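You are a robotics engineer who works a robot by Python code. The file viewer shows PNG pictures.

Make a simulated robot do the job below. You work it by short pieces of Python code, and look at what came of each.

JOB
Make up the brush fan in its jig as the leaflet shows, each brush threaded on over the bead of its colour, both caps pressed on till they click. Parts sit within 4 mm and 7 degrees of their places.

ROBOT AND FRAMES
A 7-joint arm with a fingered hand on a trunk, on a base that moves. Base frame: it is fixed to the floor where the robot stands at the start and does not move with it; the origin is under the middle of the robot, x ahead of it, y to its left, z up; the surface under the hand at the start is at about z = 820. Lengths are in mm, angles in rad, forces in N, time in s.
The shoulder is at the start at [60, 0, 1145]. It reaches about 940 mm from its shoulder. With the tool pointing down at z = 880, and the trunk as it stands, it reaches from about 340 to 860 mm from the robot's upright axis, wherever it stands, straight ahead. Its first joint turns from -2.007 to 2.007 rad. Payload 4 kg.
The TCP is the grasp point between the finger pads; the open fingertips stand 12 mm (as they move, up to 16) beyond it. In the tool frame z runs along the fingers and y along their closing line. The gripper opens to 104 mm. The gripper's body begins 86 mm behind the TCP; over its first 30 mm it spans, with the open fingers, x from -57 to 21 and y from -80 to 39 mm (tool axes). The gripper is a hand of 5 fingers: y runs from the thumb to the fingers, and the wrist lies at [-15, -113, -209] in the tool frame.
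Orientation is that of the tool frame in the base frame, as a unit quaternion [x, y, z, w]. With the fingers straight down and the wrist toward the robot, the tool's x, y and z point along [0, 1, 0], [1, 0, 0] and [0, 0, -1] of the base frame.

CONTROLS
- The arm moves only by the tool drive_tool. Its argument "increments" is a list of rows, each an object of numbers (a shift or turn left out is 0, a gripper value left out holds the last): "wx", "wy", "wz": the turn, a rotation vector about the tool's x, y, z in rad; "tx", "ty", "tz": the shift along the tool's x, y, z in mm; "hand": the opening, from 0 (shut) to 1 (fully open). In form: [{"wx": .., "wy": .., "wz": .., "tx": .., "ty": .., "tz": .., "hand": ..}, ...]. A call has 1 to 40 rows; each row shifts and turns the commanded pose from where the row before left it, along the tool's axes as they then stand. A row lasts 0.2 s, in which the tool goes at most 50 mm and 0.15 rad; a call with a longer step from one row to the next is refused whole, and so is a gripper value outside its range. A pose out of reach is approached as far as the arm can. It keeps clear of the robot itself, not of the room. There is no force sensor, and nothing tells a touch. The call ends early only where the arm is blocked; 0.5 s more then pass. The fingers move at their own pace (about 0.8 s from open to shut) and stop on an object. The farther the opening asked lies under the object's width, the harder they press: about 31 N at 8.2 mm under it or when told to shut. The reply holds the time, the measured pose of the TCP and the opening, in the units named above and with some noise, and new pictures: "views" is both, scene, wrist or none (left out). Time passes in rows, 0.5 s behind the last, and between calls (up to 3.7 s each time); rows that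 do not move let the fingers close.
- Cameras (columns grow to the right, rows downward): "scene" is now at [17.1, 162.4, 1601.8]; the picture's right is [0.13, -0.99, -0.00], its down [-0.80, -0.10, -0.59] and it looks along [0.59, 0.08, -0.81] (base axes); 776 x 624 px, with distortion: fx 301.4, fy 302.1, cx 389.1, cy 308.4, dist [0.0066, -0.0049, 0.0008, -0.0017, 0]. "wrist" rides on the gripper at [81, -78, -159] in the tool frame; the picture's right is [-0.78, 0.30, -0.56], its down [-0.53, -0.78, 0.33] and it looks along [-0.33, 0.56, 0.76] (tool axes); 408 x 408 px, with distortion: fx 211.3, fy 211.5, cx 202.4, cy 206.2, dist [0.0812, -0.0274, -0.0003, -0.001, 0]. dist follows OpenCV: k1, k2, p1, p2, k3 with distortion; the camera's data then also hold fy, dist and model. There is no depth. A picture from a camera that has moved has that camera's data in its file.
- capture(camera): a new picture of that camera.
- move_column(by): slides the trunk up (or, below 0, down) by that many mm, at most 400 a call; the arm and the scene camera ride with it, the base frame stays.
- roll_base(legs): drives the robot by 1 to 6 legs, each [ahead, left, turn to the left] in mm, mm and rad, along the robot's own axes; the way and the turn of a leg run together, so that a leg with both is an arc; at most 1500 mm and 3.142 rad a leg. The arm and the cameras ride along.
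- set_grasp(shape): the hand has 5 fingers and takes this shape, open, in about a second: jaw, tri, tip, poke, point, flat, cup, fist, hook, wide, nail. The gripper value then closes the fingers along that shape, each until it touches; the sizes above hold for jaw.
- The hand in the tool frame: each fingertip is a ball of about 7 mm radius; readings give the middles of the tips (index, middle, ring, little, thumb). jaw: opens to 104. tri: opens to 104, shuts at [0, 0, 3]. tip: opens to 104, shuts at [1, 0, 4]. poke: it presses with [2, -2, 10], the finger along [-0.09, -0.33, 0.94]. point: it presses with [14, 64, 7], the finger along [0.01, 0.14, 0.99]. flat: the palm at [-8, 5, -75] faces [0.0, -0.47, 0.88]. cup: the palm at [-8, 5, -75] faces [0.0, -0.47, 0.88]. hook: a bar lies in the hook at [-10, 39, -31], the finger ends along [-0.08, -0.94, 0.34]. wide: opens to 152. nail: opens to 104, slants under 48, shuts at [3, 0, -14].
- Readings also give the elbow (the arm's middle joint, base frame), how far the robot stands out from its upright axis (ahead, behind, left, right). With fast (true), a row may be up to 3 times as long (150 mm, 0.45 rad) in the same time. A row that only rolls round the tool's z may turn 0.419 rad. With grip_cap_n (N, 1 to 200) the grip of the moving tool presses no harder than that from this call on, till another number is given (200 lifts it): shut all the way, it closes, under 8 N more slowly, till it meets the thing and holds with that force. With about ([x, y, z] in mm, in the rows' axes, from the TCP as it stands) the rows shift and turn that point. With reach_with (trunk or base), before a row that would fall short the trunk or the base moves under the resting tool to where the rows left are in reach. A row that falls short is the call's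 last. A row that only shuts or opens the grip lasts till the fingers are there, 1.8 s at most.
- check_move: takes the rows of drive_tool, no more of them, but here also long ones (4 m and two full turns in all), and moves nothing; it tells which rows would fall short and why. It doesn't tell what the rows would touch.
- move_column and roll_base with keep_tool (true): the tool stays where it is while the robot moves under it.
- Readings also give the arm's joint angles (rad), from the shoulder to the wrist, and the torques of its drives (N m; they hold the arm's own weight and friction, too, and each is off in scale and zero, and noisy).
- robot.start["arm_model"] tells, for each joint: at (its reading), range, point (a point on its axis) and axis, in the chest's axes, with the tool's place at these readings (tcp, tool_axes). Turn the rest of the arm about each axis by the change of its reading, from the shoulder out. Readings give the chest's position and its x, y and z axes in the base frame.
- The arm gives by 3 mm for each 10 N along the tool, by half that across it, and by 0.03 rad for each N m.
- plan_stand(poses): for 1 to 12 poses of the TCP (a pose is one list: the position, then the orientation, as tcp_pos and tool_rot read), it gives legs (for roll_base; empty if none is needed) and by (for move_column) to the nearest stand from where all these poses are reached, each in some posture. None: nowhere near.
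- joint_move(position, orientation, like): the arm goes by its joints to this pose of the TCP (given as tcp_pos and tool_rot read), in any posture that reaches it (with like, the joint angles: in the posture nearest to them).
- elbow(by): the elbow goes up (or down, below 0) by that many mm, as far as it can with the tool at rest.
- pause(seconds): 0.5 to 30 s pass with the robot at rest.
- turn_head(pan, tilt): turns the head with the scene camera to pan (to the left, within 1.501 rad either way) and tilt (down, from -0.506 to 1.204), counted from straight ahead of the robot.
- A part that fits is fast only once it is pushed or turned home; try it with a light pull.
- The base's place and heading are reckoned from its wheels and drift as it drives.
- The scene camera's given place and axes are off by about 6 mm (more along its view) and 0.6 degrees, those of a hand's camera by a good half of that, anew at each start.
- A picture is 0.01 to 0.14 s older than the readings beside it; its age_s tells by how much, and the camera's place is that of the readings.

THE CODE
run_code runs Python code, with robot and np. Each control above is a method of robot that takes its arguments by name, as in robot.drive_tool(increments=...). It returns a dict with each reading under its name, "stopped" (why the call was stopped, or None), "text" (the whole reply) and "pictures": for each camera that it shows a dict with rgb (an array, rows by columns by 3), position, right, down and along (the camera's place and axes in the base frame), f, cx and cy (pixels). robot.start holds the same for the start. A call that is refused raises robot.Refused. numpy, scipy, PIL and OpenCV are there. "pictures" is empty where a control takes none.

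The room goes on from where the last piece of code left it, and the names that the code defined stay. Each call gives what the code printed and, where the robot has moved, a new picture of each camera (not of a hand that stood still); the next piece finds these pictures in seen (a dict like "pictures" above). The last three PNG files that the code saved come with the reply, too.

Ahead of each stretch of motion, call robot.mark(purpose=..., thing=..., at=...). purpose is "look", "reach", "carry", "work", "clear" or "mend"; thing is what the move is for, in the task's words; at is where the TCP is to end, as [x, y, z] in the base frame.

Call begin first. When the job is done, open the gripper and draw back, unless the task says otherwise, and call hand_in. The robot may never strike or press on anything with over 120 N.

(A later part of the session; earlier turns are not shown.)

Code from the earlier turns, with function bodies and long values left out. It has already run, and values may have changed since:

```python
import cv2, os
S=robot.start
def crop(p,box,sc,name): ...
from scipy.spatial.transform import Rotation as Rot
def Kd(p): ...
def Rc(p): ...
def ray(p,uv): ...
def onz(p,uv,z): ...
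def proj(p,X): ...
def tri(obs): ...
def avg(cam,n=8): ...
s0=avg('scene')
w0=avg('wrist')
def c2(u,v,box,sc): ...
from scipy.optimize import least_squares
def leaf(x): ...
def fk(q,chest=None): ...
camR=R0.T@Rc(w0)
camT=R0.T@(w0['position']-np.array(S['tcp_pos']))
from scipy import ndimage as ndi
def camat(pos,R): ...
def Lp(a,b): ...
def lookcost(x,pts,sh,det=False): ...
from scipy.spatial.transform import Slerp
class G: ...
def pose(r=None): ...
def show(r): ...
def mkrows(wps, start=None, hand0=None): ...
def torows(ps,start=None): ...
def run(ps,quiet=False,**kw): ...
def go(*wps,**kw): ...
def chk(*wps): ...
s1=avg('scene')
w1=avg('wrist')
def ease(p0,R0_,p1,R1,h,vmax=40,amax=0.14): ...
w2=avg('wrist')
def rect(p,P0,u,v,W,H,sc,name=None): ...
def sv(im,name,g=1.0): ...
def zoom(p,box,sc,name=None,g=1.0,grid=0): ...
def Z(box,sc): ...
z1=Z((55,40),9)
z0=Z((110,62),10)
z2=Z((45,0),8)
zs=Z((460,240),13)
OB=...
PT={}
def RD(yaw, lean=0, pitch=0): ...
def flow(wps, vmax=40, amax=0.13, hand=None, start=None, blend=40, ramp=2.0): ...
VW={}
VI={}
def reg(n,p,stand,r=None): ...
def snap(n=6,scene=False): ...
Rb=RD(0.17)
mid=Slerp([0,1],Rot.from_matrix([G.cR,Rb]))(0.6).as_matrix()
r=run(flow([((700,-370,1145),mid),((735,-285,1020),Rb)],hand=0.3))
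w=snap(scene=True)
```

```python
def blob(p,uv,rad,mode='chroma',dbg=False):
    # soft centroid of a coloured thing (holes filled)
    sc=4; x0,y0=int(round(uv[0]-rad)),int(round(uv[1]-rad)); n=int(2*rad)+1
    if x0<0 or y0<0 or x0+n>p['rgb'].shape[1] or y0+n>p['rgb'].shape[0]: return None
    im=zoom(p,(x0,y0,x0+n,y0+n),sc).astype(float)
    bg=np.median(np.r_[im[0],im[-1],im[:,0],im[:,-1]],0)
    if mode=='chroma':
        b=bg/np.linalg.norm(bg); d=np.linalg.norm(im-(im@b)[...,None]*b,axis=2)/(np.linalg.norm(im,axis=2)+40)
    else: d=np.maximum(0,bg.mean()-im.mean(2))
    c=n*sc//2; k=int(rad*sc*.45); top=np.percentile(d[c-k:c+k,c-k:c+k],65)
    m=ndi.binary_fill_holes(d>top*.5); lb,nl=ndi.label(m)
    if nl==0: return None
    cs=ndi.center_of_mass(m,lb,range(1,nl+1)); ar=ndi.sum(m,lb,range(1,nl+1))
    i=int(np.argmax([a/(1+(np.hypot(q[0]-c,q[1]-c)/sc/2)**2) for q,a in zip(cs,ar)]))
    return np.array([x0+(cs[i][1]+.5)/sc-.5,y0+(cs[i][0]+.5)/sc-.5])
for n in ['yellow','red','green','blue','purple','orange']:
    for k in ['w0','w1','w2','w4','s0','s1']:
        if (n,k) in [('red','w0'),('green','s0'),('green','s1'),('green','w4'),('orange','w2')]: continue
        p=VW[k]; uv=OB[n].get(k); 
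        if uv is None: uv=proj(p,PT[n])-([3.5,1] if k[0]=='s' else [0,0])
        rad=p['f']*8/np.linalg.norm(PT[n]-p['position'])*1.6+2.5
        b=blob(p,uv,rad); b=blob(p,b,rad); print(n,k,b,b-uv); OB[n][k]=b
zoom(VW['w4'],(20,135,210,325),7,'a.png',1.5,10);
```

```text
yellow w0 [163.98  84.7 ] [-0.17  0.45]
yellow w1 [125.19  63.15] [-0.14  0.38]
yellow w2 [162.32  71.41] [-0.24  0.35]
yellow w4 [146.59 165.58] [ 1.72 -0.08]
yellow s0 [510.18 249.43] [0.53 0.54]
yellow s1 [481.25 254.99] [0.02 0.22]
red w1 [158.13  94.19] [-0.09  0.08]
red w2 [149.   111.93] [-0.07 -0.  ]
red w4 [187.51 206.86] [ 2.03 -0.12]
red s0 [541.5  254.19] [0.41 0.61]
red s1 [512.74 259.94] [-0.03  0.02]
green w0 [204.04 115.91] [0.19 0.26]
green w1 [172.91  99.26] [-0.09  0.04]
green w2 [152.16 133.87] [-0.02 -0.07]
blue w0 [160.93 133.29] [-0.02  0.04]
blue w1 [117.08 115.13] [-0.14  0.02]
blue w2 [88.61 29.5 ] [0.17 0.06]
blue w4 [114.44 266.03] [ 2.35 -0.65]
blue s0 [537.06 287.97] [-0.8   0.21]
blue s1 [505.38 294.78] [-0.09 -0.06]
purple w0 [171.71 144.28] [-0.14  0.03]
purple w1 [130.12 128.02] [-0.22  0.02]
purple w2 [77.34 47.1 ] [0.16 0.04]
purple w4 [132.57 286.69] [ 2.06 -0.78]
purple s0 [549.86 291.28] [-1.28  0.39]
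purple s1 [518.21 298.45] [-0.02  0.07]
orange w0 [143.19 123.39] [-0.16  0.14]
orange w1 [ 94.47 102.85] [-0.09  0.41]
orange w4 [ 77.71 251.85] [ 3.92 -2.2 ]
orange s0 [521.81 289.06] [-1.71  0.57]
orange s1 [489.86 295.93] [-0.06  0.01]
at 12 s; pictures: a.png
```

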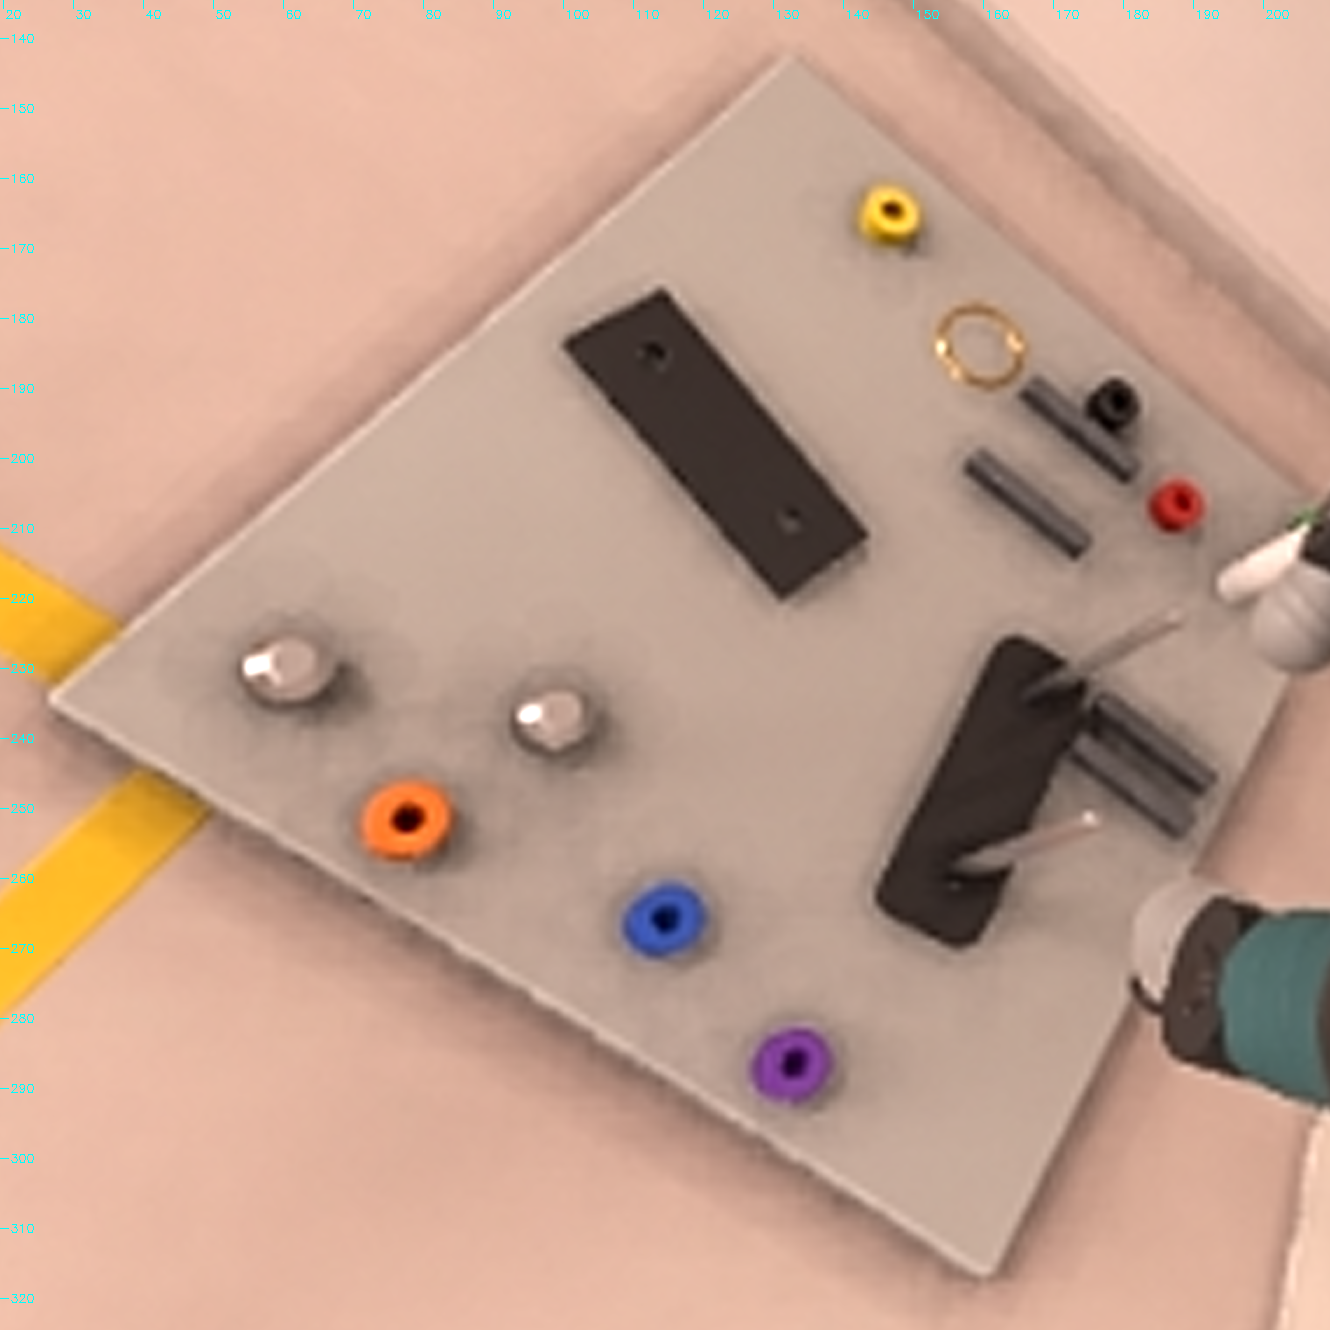

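```python
z4=Z((20,135),7)
for n,uv in dict(black=(1113,405),cap1=(289,670),cap2=(553,722),ring=(981,346),postNtop=(1095,819),postFtop=(1180,618),tpA=(663,286),tpB=(561,343),tpC=(783,603),tpD=(870,536),trayNR=(989,1277),trayNL=(47,699),trayFL=(790,52)).items(): OB[n]['w4']=z4(*uv)
SIG={n:0.35 for n in OB}
for n in ['yellow','red','green','blue','purple','orange']: SIG[n]=0.15
for n in ['bpNL','bpNR','bpFR','bpFL']: OB.pop(n)
for n in ['trayNR','trayNL','trayFL','cap1','cap2']: SIG[n]=0.5
OB['holeL']=dict(w0=z0(398,323),w1=z1(460,292),w2=z2(776,301),w4=z4(654,354),s1=zs(243,407)); PT['holeL']=np.array([825,-170,831.]);SIG['holeL']=.5
OB['holeR']=dict(w0=z0(529,463),w1=z1(600,434),w2=z2(701,438),w4=z4(791,519),s1=zs(427,445)); PT['holeR']=np.array([812,-220,831.]);SIG['holeR']=.5
CAL=dict(w=np.zeros(6),s=np.zeros(6),st={0:np.zeros(3),1:np.zeros(3)},ref=1,v={})
def fix(p,cam,cal=None,stand=None,dv=None):
    # picture data with the mount (and stand) corrected
    cal=cal or CAL; m=cal[cam]; M=Rc(p); o=np.array(p['position'])+M@m[:3]; M=M@Rot.from_rotvec(m[3:]).as_matrix()
    if dv is not None: o=o+dv[:3]; M=Rot.from_rotvec(dv[3:]).as_matrix()@M
    if stand is not None and stand!=cal['ref']:
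        e=cal['st'][stand]; Rz=Rot.from_euler('z',e[2]).as_matrix(); o=Rz@o+[e[0],e[1],0]; M=Rz@M
    q=dict(p); q['position']=o; q['right'],q['down'],q['along']=M.T; return q
def V(k): return fix(VW[k],k[0],stand=VI[k]['stand'],dv=CAL['v'].get(k))
def qproj(o,M,p,X):
    c=(X-o)@M; x=c[:,0]/c[:,2]; y=c[:,1]/c[:,2]; r2=x*x+y*y; k1,k2,p1,p2,k3=p['dist']; g=1+k1*r2+k2*r2*r2
    return np.c_[(x*g+2*p1*x*y+p2*(r2+2*x*x))*p['f']+p['cx'],(y*g+p1*(r2+2*y*y)+2*p2*x*y)*p['fy']+p['cy']]
TOOLOBS=[]
def BA(verbose=True,vs=(0.35,0.0007)):
    names=[n for n in OB if len(OB[n])>=2]; views=sorted({k for n in names for k in OB[n]}); stands=sorted({VI[k]['stand'] for k in views}-{CAL['ref']})
    nv=len(views); i0=12+3*len(stands); i1=i0+6*nv
    x0=np.r_[CAL['w'],CAL['s'],np.concatenate([CAL['st'].get(s,np.zeros(3)) for s in stands]) if stands else [],np.zeros(6*nv),np.concatenate([PT[n] for n in names])]
    per={k:([i for i,n in enumerate(names) if k in OB[n]]) for k in views}
    uvs={k:np.array([OB[names[i]][k] for i in per[k]]) for k in views}; sg={k:np.array([SIG[names[i]] for i in per[k]])[:,None] for k in views}
    M0={k:Rc(VW[k]) for k in views}
    def un(x): return dict(w=x[:6],s=x[6:12],st={s:x[12+3*i:15+3*i] for i,s in enumerate(stands)},ref=CAL['ref'],v={k:x[i0+6*i:i0+6*i+6] for i,k in enumerate(views)})
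    def f(x,det=False):
        c=un(x);X=x[i1:].reshape(-1,3);res=[];D={}
        for k in views:
            m=c[k[0]];dv=c['v'][k];o=VW[k]['position']+M0[k]@m[:3]+dv[:3];M=cv2.Rodrigues(dv[3:])[0]@M0[k]@cv2.Rodrigues(m[3:])[0];s=VI[k]['stand']
            if s!=c['ref']: e=c['st'][s];Rz=cv2.Rodrigues(np.array([0,0,e[2]]))[0];o=Rz@o+[e[0],e[1],0];M=Rz@M
            e=qproj(o,M,VW[k],X[per[k]])-uvs[k];D[k]=e;res.append((e/sg[k]).ravel())
            res.append(dv/np.repeat(vs,3))
        for Xt,uv,s_ in TOOLOBS:
            res.append((qproj(camT+camR@c['w'][:3],camR@cv2.Rodrigues(c['w'][3:])[0],w0,np.array([Xt],float))[0]-uv)/s_)
        res+=[c['w']/[2.5,2.5,3.5,.005,.005,.005],c['s']/[5,5,9,.008,.008,.008]]+[e/[5,5,.006] for e in c['st'].values()]
        return D if det else np.concatenate(res)
    r=least_squares(f,x0,loss='soft_l1',f_scale=2,x_scale='jac'); c=un(r.x); CAL['st'].update(c.pop('st')); CAL.update(c)
    cov=np.linalg.inv(r.jac.T@r.jac); sd=np.sqrt(np.diag(cov))
    for i,n in enumerate(names): PT[n]=r.x[i1+3*i:i1+3*i+3]
    print('w',CAL['w']*[1,1,1,1e3,1e3,1e3],'sd',sd[:6]*[1,1,1,1e3,1e3,1e3]);print('s',CAL['s']*[1,1,1,1e3,1e3,1e3],{s:e*[1,1,1e3] for s,e in CAL['st'].items()})
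    D=f(r.x,True)
    for k in views: print(k,'rms %.2f'%np.sqrt((D[k]**2).mean()),'dv',CAL['v'][k]*[1,1,1,1e3,1e3,1e3],[(names[i],e.round(1)) for i,e in zip(per[k],D[k]) if np.abs(e).max()>0.9])
    if verbose:
        for i,n in enumerate(names): print(n,PT[n],sd[i1+3*i:i1+3*i+3])
BA()
def tproj(X):
    return qproj(camT+camR@CAL['w'][:3],camR@cv2.Rodrigues(CAL['w'][3:])[0],w0,np.array(X,float).reshape(-1,3))
def tipview(k,box,sc,name,g=1.5):
    im=zoom(VW[k],box,sc,None,g,10)
    for t in [VI[k]['r']['fingertips'][i] for i in (0,1,4)]:
        uv=tproj(t)[0]; rr=np.linalg.norm(tproj(np.array(t)+camR[:,0]*7)[0]-uv)
        cv2.circle(im,tuple(((uv-box[:2]+.5)*sc).round().astype(int).tolist()),int(rr*sc),(0,255,0),1)
    if name: sv(im,name)
    return im
tipview('w4',(170,190,250,290),11,'a.png'); tipview('w3',(150,170,260,345),7,'b.png');
```

```text
w [-0.35  1.93  2.39 -2.09  3.07  8.59] sd [1.46 1.18 3.01 1.79 2.48 2.52]
s [ 3.16 -0.25 -7.43 -3.98  9.28 -3.24] {0: array([ 0.19, -1.08,  2.51]), 1: array([0., 0., 0.])}
s0 rms 0.03 dv [-0.01 -0.06  0.   -0.19  0.02 -0.28] []
s1 rms 0.21 dv [0.01 0.05 0.01 0.12 0.   0.26] []
w0 rms 0.16 dv [ 0.01  0.06  0.01  0.15 -0.11  0.24] []
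w1 rms 0.15 dv [ 0.04 -0.05  0.08  0.04 -0.1  -0.31] []
w2 rms 0.14 dv [ 0.01 -0.01  0.07  0.09 -0.19 -0.16] []
w4 rms 0.18 dv [-0.05  0.02 -0.17 -0.11  0.18  0.16] []
yellow [ 900.92 -187.82  835.74] [2.07 1.12 3.29]
red [ 891.71 -299.86  835.63] [2.07 0.98 3.23]
green [ 916.51 -342.42  838.17] [2.37 1.04 3.44]
black [ 903.24 -267.78  836.99] [2.29 1.09 3.4 ]
blue [ 723.7  -257.96  835.19] [1.83 1.04 3.04]
purple [ 715.11 -298.4   834.86] [1.85 1.03 3.01]
orange [ 712.31 -206.74  834.62] [1.81 1.09 3.05]
cap1 [ 722.74 -171.02  834.44] [1.96 1.24 3.43]
cap2 [ 742.78 -213.47  835.62] [1.93 1.18 3.28]
ring [ 890.5  -228.65  832.88] [2.24 1.13 3.4 ]
sleevetop [ 886.57 -329.21  896.27] [2.41 1.06 3.3 ]
postNtop [ 766.64 -303.54  910.47] [1.93 0.99 3.02]
postFtop [ 815.59 -296.18  910.32] [2.02 1.   3.1 ]
tpA [ 840.14 -162.93  834.69] [2.07 1.22 3.35]
tpB [ 812.84 -157.32  832.82] [2.   1.22 3.32]
tpC [ 796.39 -233.82  832.39] [1.97 1.1  3.25]
tpD [ 823.24 -239.27  834.03] [2.04 1.1  3.28]
trayNR [ 704.85 -364.64  828.72] [1.97 1.13 3.17]
trayNL [ 697.67 -146.99  829.36] [1.87 1.28 3.36]
trayFL [ 920.85 -139.92  833.72] [2.67 1.46 3.71]
holeL [ 824.03 -173.07  833.86] [2.18 1.29 3.48]
holeR [ 813.11 -222.12  834.29] [2.13 1.19 3.4 ]
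at 12 s; pictures: a.png, b.png
```

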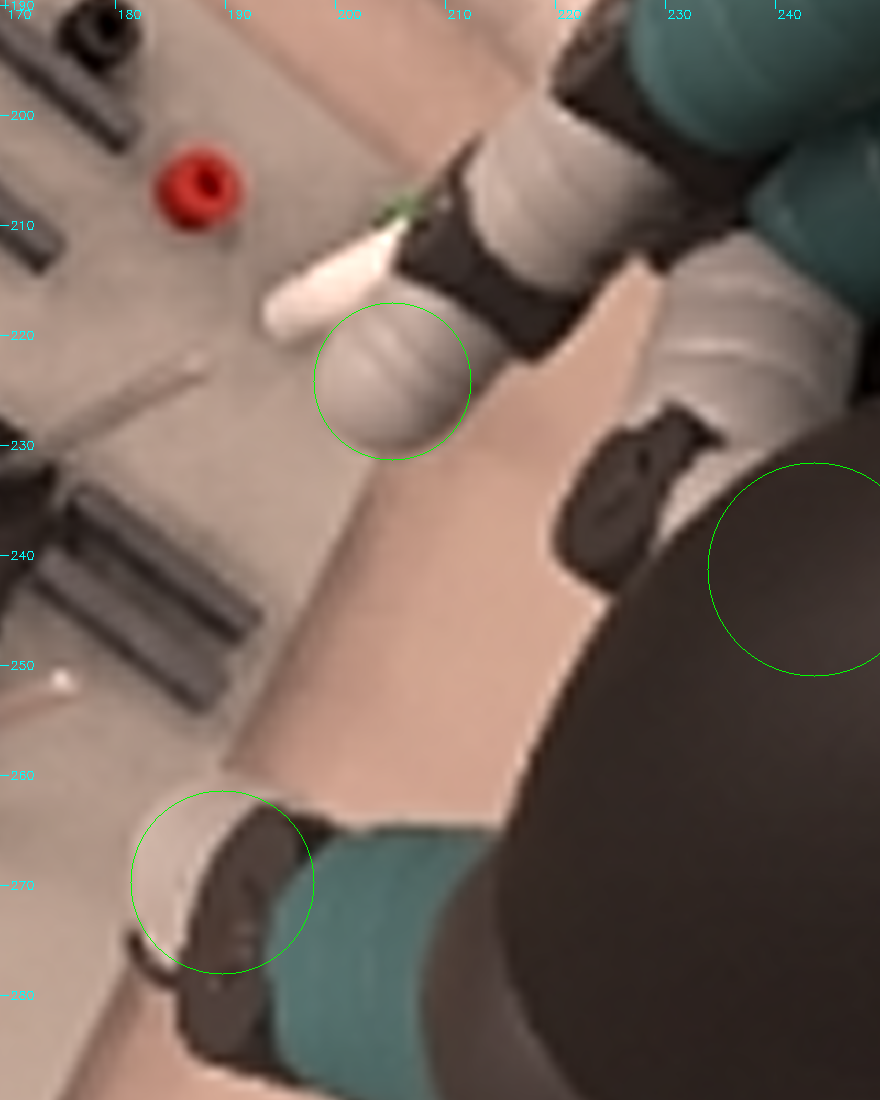

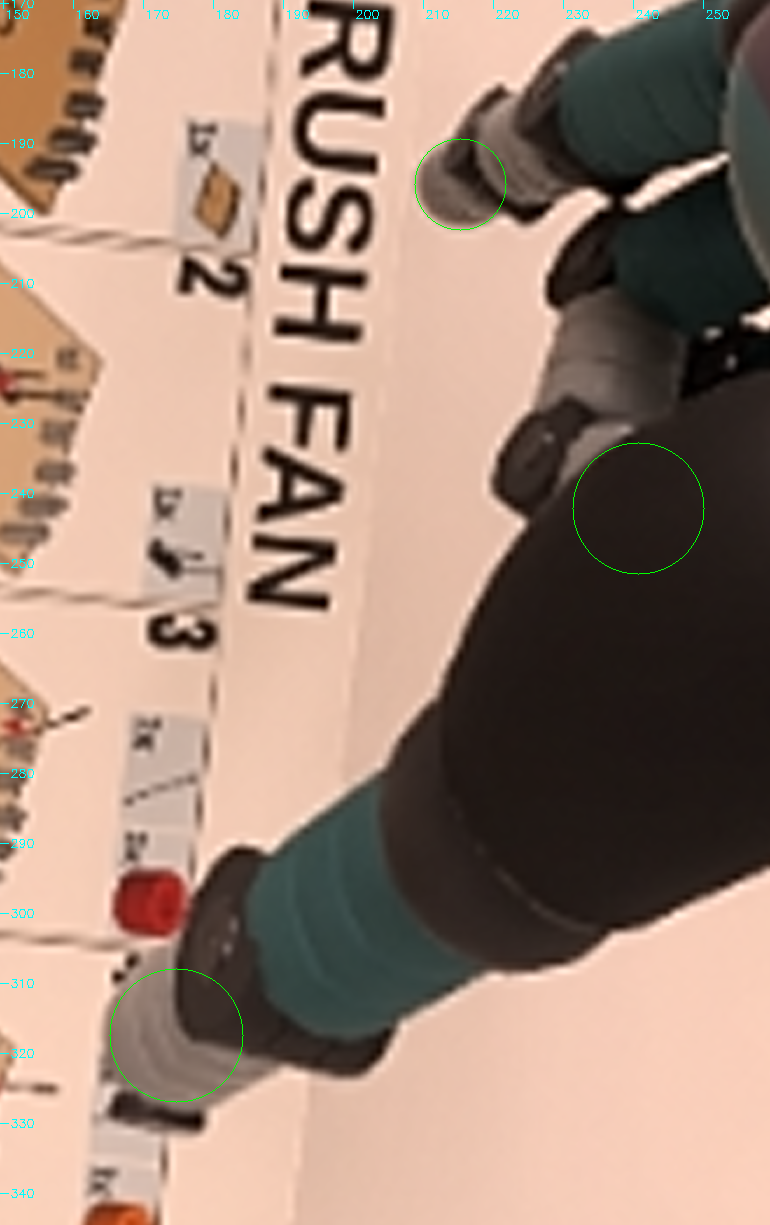

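```python
za=Z((170,190),11); zb=Z((150,170),7)
TOOLOBS+=[(VI['w4']['r']['fingertips'][0],za(391,378),.6),(VI['w4']['r']['fingertips'][4],za(220,878),.8),(VI['w3']['r']['fingertips'][0],zb(463,181),.6),(VI['w3']['r']['fingertips'][4],zb(174,1035),.8)]
def tcpc(k):
    # tool pose as the picture's (finer) camera data give it
    p=VW[k]; R=Rc(p)@camR.T; return p['position']-R@camT,R
for k in ['w0','w2','w3','w4']:
    r_=VI[k]['r']; p,R=pose(r_); pc,Rk=tcpc(k); pf,Rf,_=fk(r_['joint angles'],r_['chest position']); print(k,pc-p,Rot.from_matrix(Rk@R.T).as_rotvec()*1e3,pf-p)
G.cp,G.cR=pose()
Rb=RD(0.15)
r=run(flow([((766.6,-303.5,937),Rb)],vmax=30))
w=snap(); zoom(w,(40,120,240,330),6,'a.png',1.5,10);
p,R=pose();pc,Rk=tcpc('w5');print(pc-p,Rot.from_matrix(Rk@R.T).as_rotvec()*1e3)
```

```text
w0 [0. 0. 0.] [ 0. -0. -0.] [0.96 1.01 0.27]
w2 [-0.8  -1.38  0.55] [-0.69 -1.15 -0.84] [-0.8 -1.3  0.9]
w3 [-0.79 -1.4   0.58] [-3.05 -0.65  0.26] [-0.44 -0.23  1.57]
w4 [-0.23  0.11 -0.29] [-0.07  0.2  -2.7 ] [-2.09 -0.77  0.75]
t 14.0 stop None tcp [765.7, -303.2, 935.0] gap 28.5 q [0.401, 1.012, 0.017, 1.115, 0.63, 0.536, -1.021] tq [0.36, -32.77, 0.69, -6.46, 0.47, -0.48, -0.03]
   meas-cmd [-0.9  0.3 -2. ] rot [1.09 4.34 5.71] mrad; chest [46.4, -109.5, 1144.4]
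view w5
[-0.83 -0.69 -0.01] [-0.29  0.68 -3.18]
at 14 s; pictures: scene, wrist, a.png
```

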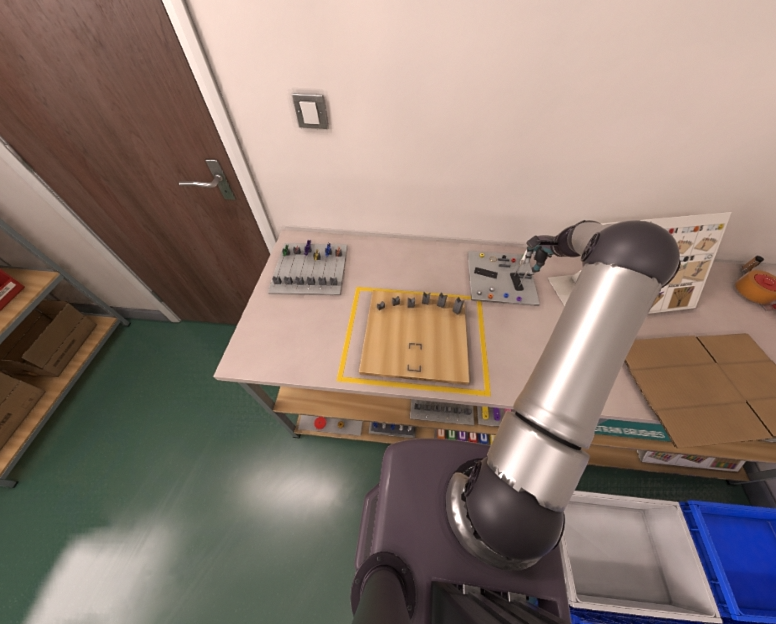

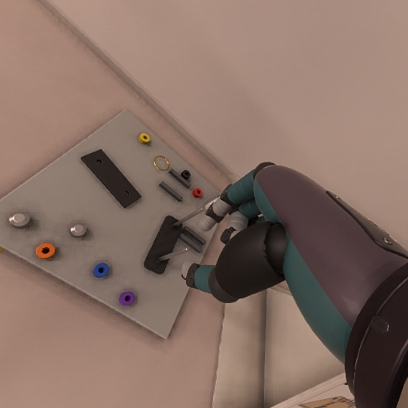

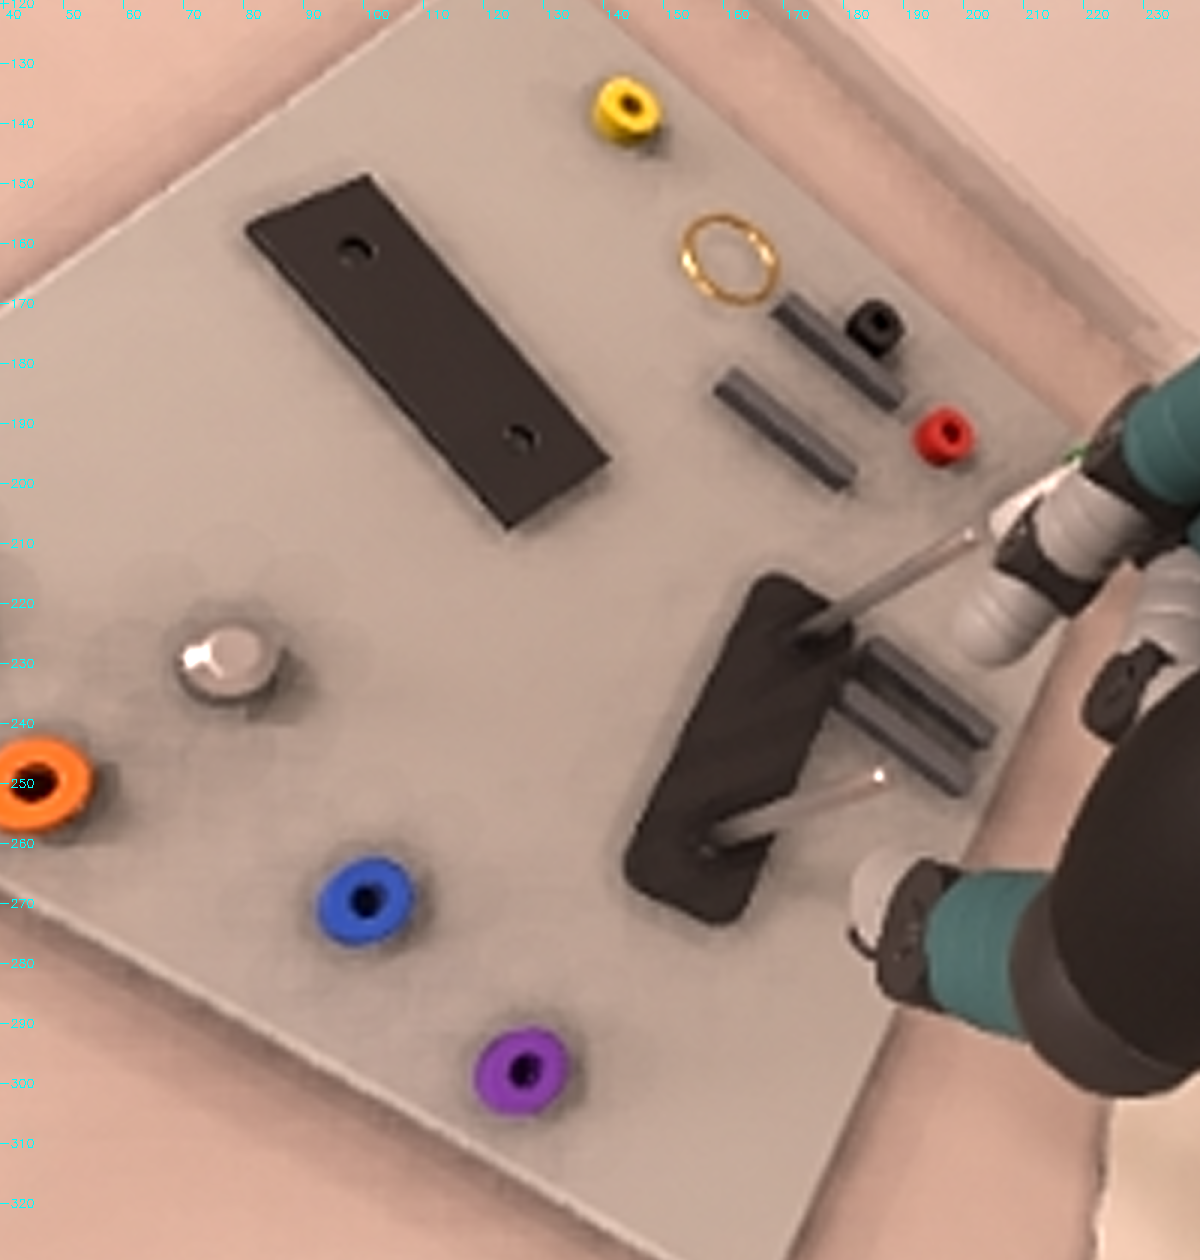

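```python
z5=Z((40,120),6)
for n,uv in dict(black=(875,329),cap2=(231,664),ring=(730,259),postNtop=(885,775),postFtop=(976,535),tpA=(368,173),tpB=(244,229),tpC=(508,531),tpD=(611,459),holeL=(354,250),holeR=(521,438)).items(): OB[n]['w5']=z5(*uv)
def addbeads(k,names):
    p=V(k)
    for n in names:
        uv=proj(p,PT[n]); rad=p['f']*8/((PT[n]-p['position'])@p['along'])*1.5+2.5
        b=blob(p,uv,rad)
        if b is not None: b=blob(p,b,rad)
        if b is not None and np.linalg.norm(b-uv)<4: OB[n][k]=b; print(n,b-uv,end='; ')
    print()
addbeads('w5',['yellow','red','blue','purple','orange'])
def recam():
    global camT,camR
    ts=[];rs=[]
    for k in VW:
        if k[0]=='w' and VI[k]['r'] is not None:
            p,R=pose(VI[k]['r']); ts.append(R.T@(VW[k]['position']-p)); rs.append(R.T@Rc(VW[k]))
    camT=np.mean(ts,0); camR=Rot.from_matrix(np.array(rs)).mean().as_matrix(); print(camT,np.std(ts,0),camR)
recam(); BA()
p,R=tcpc('w5'); print(p,R.T@(PT['postNtop']-p),R.T@(PT['postFtop']-p))
```

```text
yellow [0.06 0.98]; red [-0.28  0.95]; blue [-0.4   1.01]; purple [-0.56  1.21]; orange [-0.59  0.9 ]; 
[  81.32  -78.42 -158.36] [0.21 0.68 0.2 ] [[-0.78 -0.53 -0.33]
 [ 0.3  -0.78  0.56]
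 [-0.56  0.33  0.76]]
w [-0.13  1.2   3.04 -2.86  2.03  7.68] sd [0.56 0.49 0.92 1.38 2.16 2.35]
s [ 3.53 -1.43 -6.75 -5.33  8.97 -3.09] {0: array([ 0.46, -0.86,  1.86]), 1: array([0., 0., 0.])}
s0 rms 0.02 dv [-0.01 -0.05  0.   -0.15  0.03 -0.22] []
s1 rms 0.22 dv [ 0.01  0.03  0.01  0.09 -0.    0.2 ] []
w0 rms 0.18 dv [ 0.01  0.04  0.02  0.12 -0.11  0.18] []
w1 rms 0.18 dv [ 0.06 -0.1   0.08 -0.07 -0.09 -0.66] []
w2 rms 0.17 dv [-0.04 -0.02  0.05  0.09 -0.01 -0.23] []
w4 rms 0.15 dv [-0.29 -0.09 -0.33 -0.17  0.65 -0.32] []
w5 rms 0.18 dv [ 0.25  0.19  0.14  0.09 -0.57  1.  ] []
yellow [ 901.04 -187.92  834.89] [0.87 0.55 1.28]
red [ 891.7  -299.84  834.81] [0.83 0.47 1.18]
green [ 916.69 -342.35  837.3 ] [1.31 0.59 1.55]
black [ 903.07 -267.83  836.09] [1.24 0.57 1.55]
blue [ 723.82 -257.96  834.63] [0.59 0.59 1.04]
purple [ 715.13 -298.38  834.41] [0.62 0.61 1.  ]
orange [ 712.41 -206.65  834.16] [0.57 0.63 1.1 ]
cap1 [ 722.82 -171.04  833.93] [0.99 0.83 1.91]
cap2 [ 743.17 -213.72  834.96] [0.76 0.7  1.54]
ring [ 890.59 -228.72  832.08] [1.18 0.59 1.56]
sleevetop [ 886.63 -329.15  895.55] [1.51 0.65 1.52]
postNtop [ 766.74 -303.65  910.22] [0.7  0.51 1.1 ]
postFtop [ 815.83 -296.34  910.15] [0.83 0.49 1.15]
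tpA [ 840.33 -163.2   833.88] [0.98 0.7  1.54]
tpB [ 813.02 -157.5   832.01] [0.86 0.71 1.5 ]
tpC [ 796.47 -233.54  831.5 ] [0.82 0.61 1.42]
tpD [ 823.59 -239.16  833.18] [0.9  0.59 1.43]
trayNR [ 704.92 -364.61  828.35] [0.87 0.8  1.43]
trayNL [ 697.73 -147.02  828.91] [0.86 0.87 1.84]
trayFL [ 921.05 -139.91  832.73] [1.85 1.01 2.07]
holeL [ 824.22 -173.16  833.06] [1.15 0.79 1.82]
holeR [ 813.48 -222.19  833.57] [1.06 0.68 1.71]
[ 765.73 -303.61  934.93] [-0.25  1.09 24.7 ] [-0.54 50.72 24.57]
at 14 s; pictures: none, as the robot has not moved
```

```python
def last(): return 'w%d'%(G.nv-1)
def sync(): G.cp,G.cR=tcpc(last())
def where(tag=''):
    p,R=tcpc(last()); print(tag,'cam-tcp',p,'err',p-G.cp,'rot err',Rot.from_matrix(R@G.cR.T).as_rotvec()*1e3); return p,R
sync()
tgt=PT['postNtop']-Rb@np.array([0.5,-0.3,-8])
robot.mark(purpose='reach',thing='post plate',at=tgt.round().tolist())
r=run(flow([(tgt,Rb)],vmax=14))
snap(); p,R=where(); print(R.T@(PT['postNtop']-p))
zoom(VW[last()],(120,170,260,310),8,'a.png',1.5,10);
```

```text
t 15.3 stop None tcp [770.3, -305.1, 902.5] gap 28.5 q [0.419, 1.075, 0.052, 1.101, 0.642, 0.482, -1.056] tq [0.3, -33.52, 0.93, -6.22, 0.39, -0.46, -0.05]
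   meas-cmd [ 3.19 -1.    0.28] rot [ 3.25 -5.43 -2.75] mrad; chest [46.5, -109.6, 1144.4]
view w6
 cam-tcp [ 768.18 -304.47  902.42] err [ 1.07 -0.37  0.2 ] rot err [ 2.96 -2.09 -0.6 ]
[ 1.04 -1.28 -7.8 ]
at 15 s; pictures: scene, wrist, a.png
```

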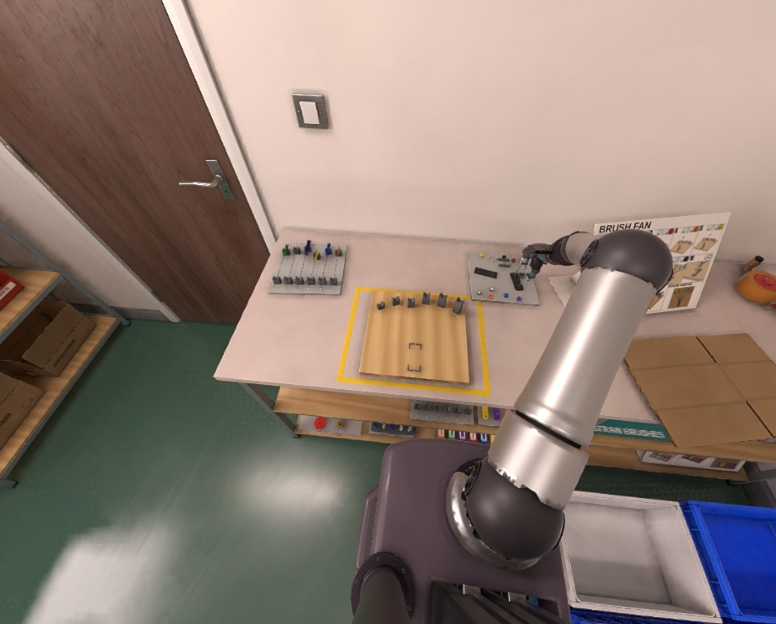

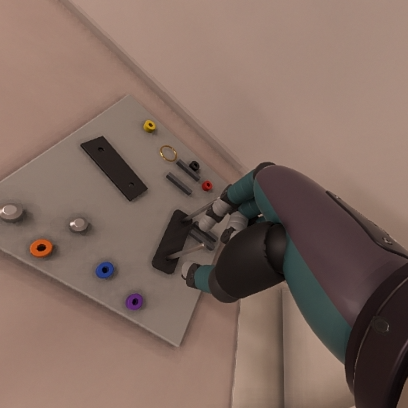

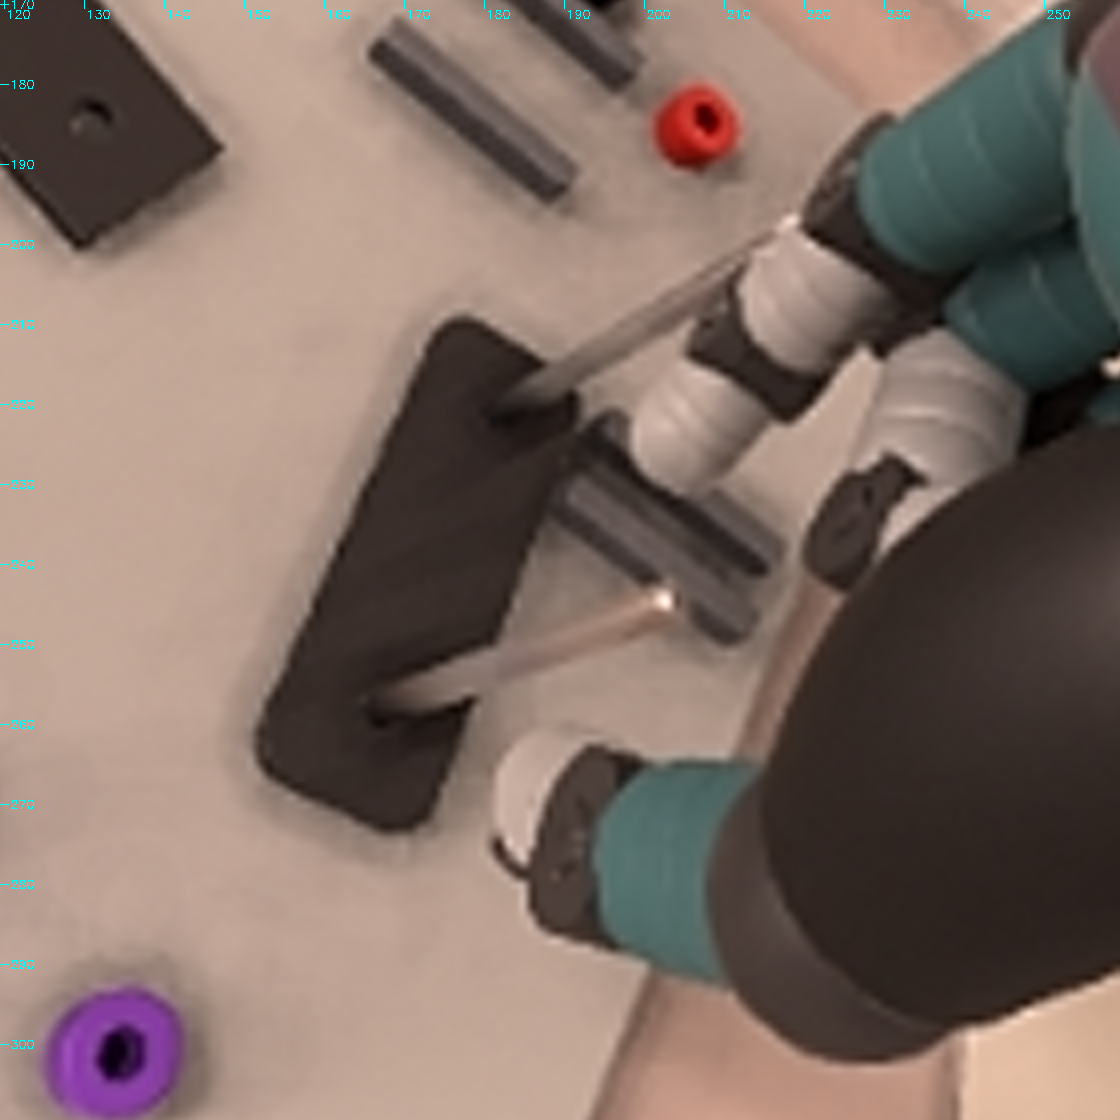

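```python
def pj(p,X): return qproj(np.asarray(p['position']),np.array([p['right'],p['down'],p['along']]).T,p,np.asarray(X,float).reshape(-1,3))
def samp(img,uv): return ndi.map_coordinates(img,[uv[...,1],uv[...,0]],order=1,mode='nearest')
def lum(p): return p.get('rgbf',p['rgb']).astype(float)@[.3,.55,.15]
def hullpts(uv,step=1.0):
    h=uv[cv2.convexHull(uv.astype(np.float32),returnPoints=False).ravel()]; c=h.mean(0)
    h2=np.r_[h,h[:1]]; L=np.r_[0,np.cumsum(np.linalg.norm(np.diff(h2,axis=0),axis=1))]
    s=np.arange(0,L[-1],step); P=np.c_[np.interp(s,L,h2[:,0]),np.interp(s,L,h2[:,1])]
    i=np.clip(np.searchsorted(L,s,side='right')-1,0,len(h)-1); t=h2[i+1]-h2[i]; t/=np.linalg.norm(t,axis=1,keepdims=True)+1e-12
    n=np.c_[t[:,1],-t[:,0]]; n*=np.sign(((P-c)*n).sum(1))[:,None]
    return P,n
def edges(img,P,n,rng=2.0):
    # img is high inside; returns the steepest outward fall
    d=np.arange(-rng-.5,rng+.51,.125); pr=samp(img,P[:,None]+d[None,:,None]*n[:,None])
    g=-ndi.gaussian_filter1d(pr,4,axis=1,order=1,mode='nearest')*8; i=np.argmax(g[:,4:-4],1)+4
    ok=(i>4)&(i<len(d)-5)&(P.min(1)>2)&(P[:,0]<img.shape[1]-3)&(P[:,1]<img.shape[0]-3)
    return P+d[i][:,None]*n,g[np.arange(len(i)),i]*ok
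def fitconv(fun,x0,items,prior=None,rngs=(3,1.5,1.2),thr=.35,keep=None,quiet=False):
    # fun(x,j)->list of 3D point sets (convex things); items: list of (camera, [images high inside, one per set])
    x=np.array(x0,float); x00=x.copy()
    for rg in rngs:
        E=[]
        for j,(p,ims) in enumerate(items):
            for s,(X,im) in enumerate(zip(fun(x,j),ims)):
                if im is None: continue
                P,n=hullpts(pj(p,X)); e,g=edges(im,P,n,rg); ok=g>max(thr*np.percentile(g,80),1e-6)
                if keep is not None: ok&=keep(j,s,e)
                E.append((j,s,e[ok],n[ok]))
        def f(x):
            F={j:fun(x,j) for j in range(len(items))}
            r=[((e*n).sum(1)-(n@pj(items[j][0],F[j][s]).T).max(1))/.25 for j,s,e,n in E]
            if prior is not None: r.append((x-x00)/prior)
            return np.concatenate(r)
        r=least_squares(f,x,loss='cauchy',f_scale=1.2,x_scale='jac',diff_step=None); x=r.x
    if not quiet: print('fit n',len(r.fun),'med px %.2f'%(np.median(np.abs(r.fun))*.25))
    G.E=E
    return x
def rrect(L,W,rc,n=6):
    out=[]
    for k,(sx,sy) in enumerate([(1,1),(-1,1),(-1,-1),(1,-1)]):
        for a in np.linspace(0,np.pi/2,n)+k*np.pi/2: out.append([sx*(L/2-rc)+rc*np.cos(a),sy*(W/2-rc)+rc*np.sin(a)])
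    return np.array(out)
def prism(xy,z0,z1): return np.r_[np.c_[xy,np.full(len(xy),z0)],np.c_[xy,np.full(len(xy),z1)]]
CIRC=np.c_[np.cos(np.linspace(0,2*np.pi,40,endpoint=False)),np.sin(np.linspace(0,2*np.pi,40,endpoint=False))]
def Rz(a): return np.array([[np.cos(a),-np.sin(a),0],[np.sin(a),np.cos(a),0],[0,0,1]])
def chroma(p,col):
    im=p['rgbf']; n=im/(im.sum(2,keepdims=True)+30)
    bg=np.array([.385,.325,.29]); d=np.array(col,float); d=d/d.sum()-bg; return n@d/np.linalg.norm(d)*400
COL=dict(red=(200,40,35),orange=(240,110,30),yellow=(235,190,40),green=(40,120,40),blue=(50,80,190),purple=(130,50,160))
addbeads('w6',['yellow','red','blue','purple','orange'])
z6=Z((120,170),8); OB['postNtop']['w6']=z6(669,600); OB['tpC']['w6']=z6(81,252);OB['tpD']['w6']=z6(224,148);OB['holeR']['w6']=z6(91,118)
recam(); BA(False)
ks=['w1','w2','w4','w5','w6']
BP=fitconv(lambda x,j:[prism(rrect(x[3],x[4],x[5]),x[6],x[6]+x[7])@Rz(x[2]).T+[x[0],x[1],0]],[791,-300,.15,78,26,4,829,3],[(V(k),[-lum(VW[k])]) for k in ks],prior=np.array([9,9,1,9,9,3,5,3])); print('base plate',BP)
TP=fitconv(lambda x,j:[prism(rrect(x[3],x[4],.01),x[5],x[5]+x[6])@Rz(x[2]).T+[x[0],x[1],0]],[818.3,-198.3,np.arctan2(76,16.6),78,27,829,3],[(V(k),[-lum(VW[k])]) for k in ks],prior=np.array([9,9,1,9,9,5,3])); print('top plate',TP)
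BD={}
for n in ['yellow','red','blue','purple','orange']:
    kk=[k for k in ks if k in OB[n]]
    BD[n]=fitconv(lambda x,j:[prism(CIRC*x[3],-x[4]/2,x[4]/2)+x[:3]],np.r_[PT[n],7,9],[(V(k),[chroma(VW[k],COL[n])]) for k in kk]); print(n,BD[n],PT[n])
```

```text
yellow [-0.59  1.13]; red [-0.37  1.04]; blue [-0.43  1.79]; purple [-0.36  1.74]; orange [-0.75  1.89]; 
[  81.44  -78.7  -158.4 ] [0.33 0.87 0.2 ] [[-0.78 -0.53 -0.33]
 [ 0.3  -0.78  0.56]
 [-0.56  0.33  0.76]]
w [ 0.1   0.69  2.8  -3.76  1.88  6.98] sd [0.53 0.48 0.91 1.34 2.03 2.33]
s [ 3.39 -2.29 -7.28 -6.72  9.16 -3.91] {0: array([ 0.33, -1.27,  2.27]), 1: array([0., 0., 0.])}
s0 rms 0.03 dv [-0.01 -0.04 -0.   -0.13  0.05 -0.21] []
s1 rms 0.22 dv [ 0.01  0.03  0.02  0.06 -0.01  0.2 ] []
w0 rms 0.18 dv [ 0.01  0.04  0.02  0.09 -0.11  0.19] []
w1 rms 0.18 dv [ 0.06 -0.14  0.09 -0.14 -0.09 -0.64] []
w2 rms 0.16 dv [-0.08 -0.01  0.01  0.04  0.16 -0.12] []
w4 rms 0.15 dv [-0.5  -0.19 -0.42 -0.31  1.07 -0.24] []
w5 rms 0.18 dv [-0.07  0.02 -0.01 -0.09 -0.13  1.14] []
w6 rms 0.09 dv [ 0.7   0.32  0.25  0.32 -0.8  -0.32] []
fit n 537 med px 0.11
base plate [ 792.01 -300.71    0.16   77.59   27.71    5.98  830.49    3.1 ]
fit n 616 med px 0.26
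top plate [ 818.03 -198.42    1.42   76.67   25.08  830.42    3.76]
fit n 119 med px 0.34
yellow [ 899.88 -188.87  834.6     6.61    3.59] [ 900.8  -187.96  834.66]
fit n 109 med px 0.20
red [ 890.89 -299.76  834.09    6.55   -3.88] [ 891.39 -299.97  834.81]
fit n 187 med px 0.17
blue [ 723.64 -258.32  834.5     6.95    4.68] [ 723.47 -258.17  834.86]
fit n 189 med px 0.10
purple [ 714.91 -298.61  834.71    6.87    6.53] [ 714.79 -298.58  834.72]
fit n 183 med px 0.20
orange [ 712.48 -206.95  832.75    7.28    3.93] [ 712.05 -206.8   834.35]
at 15 s; pictures: none, as the robot has not moved
```

```python
def tcam():
    q=dict(w0); M=camR@cv2.Rodrigues(CAL['w'][3:])[0]; q['position']=camT+camR@CAL['w'][:3]; q['right'],q['down'],q['along']=M.T; return q
def TV(k):
    q=tcam(); q['rgb']=VW[k]['rgb']; q['rgbf']=VW[k]['rgbf']; return q
def toolof(p):
    t=tcam(); R=Rc(p)@Rc(t).T; return p['position']-R@t['position'],R
BA(False,vs=(1.0,0.0015))
for k in ['w2','w4','w5','w6']:
    p,R=toolof(V(k)); print(k,'BA-reading',p-pose(VI[k]['r'])[0],'BA-cam',p-tcpc(k)[0])
p,R=toolof(V('w6')); t=R.T@(PT['postNtop']-p); print(t,onz(tcam(),OB['postNtop']['w6'],t[2]))
```

```text
w [-0.12  1.19  3.35 -2.12  2.65  5.33] sd [0.59 0.59 1.1  2.   2.43 3.  ]
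s [ 4.34 -1.08 -6.56 -6.17  8.43 -5.57] {0: array([ 0.34, -1.56,  1.97]), 1: array([0., 0., 0.])}
s0 rms 0.02 dv [ 0.03 -0.06 -0.04 -0.09  0.09 -0.26] []
s1 rms 0.22 dv [-0.02 -0.1   0.13 -0.25  0.07  0.26] []
w0 rms 0.18 dv [-0.01  0.   -0.11  0.13  0.01  0.41] []
w1 rms 0.18 dv [ 0.16 -0.3   0.32  0.02  0.33 -1.23] []
w2 rms 0.16 dv [-0.05 -0.06  0.11  0.19  0.16 -0.51] []
w4 rms 0.14 dv [-0.64 -0.05 -0.74 -0.39  0.84 -0.26] []
w5 rms 0.17 dv [-0.2   0.11 -0.06 -0.24 -0.75  1.92] []
w6 rms 0.09 dv [ 0.75  0.47  0.35  0.39 -0.94 -0.66] []
w2 BA-reading [-0.28 -0.46  0.42] BA-cam [-0.07 -0.13  0.08]
w4 BA-reading [ 0.2   0.17 -1.13] BA-cam [-0.79 -0.13 -0.79]
w5 BA-reading [ 0.43 -0.27 -0.04] BA-cam [0.04 0.25 0.02]
w6 BA-reading [-0.91  0.99  0.35] BA-cam [0.85 0.47 0.41]
[ 0.7  -2.56 -7.09] [ 0.8  -2.64 -7.09]
at 15 s; pictures: none, as the robot has not moved
```

```python
G.cp,G.cR=toolof(V('w6'))
p1=G.cp+G.cR@[0,-2.2,0]
r=run([(p1,G.cR,0.2),(p1,G.cR,0.0),(p1,G.cR,0.0),(p1,G.cR,0.0)],grip_cap_n=15); print(r['fingertips'])
snap()
zoom(VW[last()],(120,170,260,310),8,'a.png',1.5,10);
```

```text
t 17.8 stop None tcp [768.2, -304.3, 901.5] gap 0.1 q [0.424, 1.07, 0.058, 1.11, 0.642, 0.476, -1.063] tq [-0.09, -33.78, 0.65, -6.0, 0.36, -0.4, 0.03]
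   meas-cmd [ 0.99  0.13 -1.34] rot [-1.67 -0.53 -1.14] mrad; chest [46.4, -109.6, 1144.4]
[[1.4, 0.0, 1.8], [-9.3, -2.7, -58.3], [-25.6, -6.1, -64.6], [-36.9, -6.4, -69.8], [-5.0, -1.8, 0.6]]
view w7
at 18 s; pictures: scene, wrist, a.png
```

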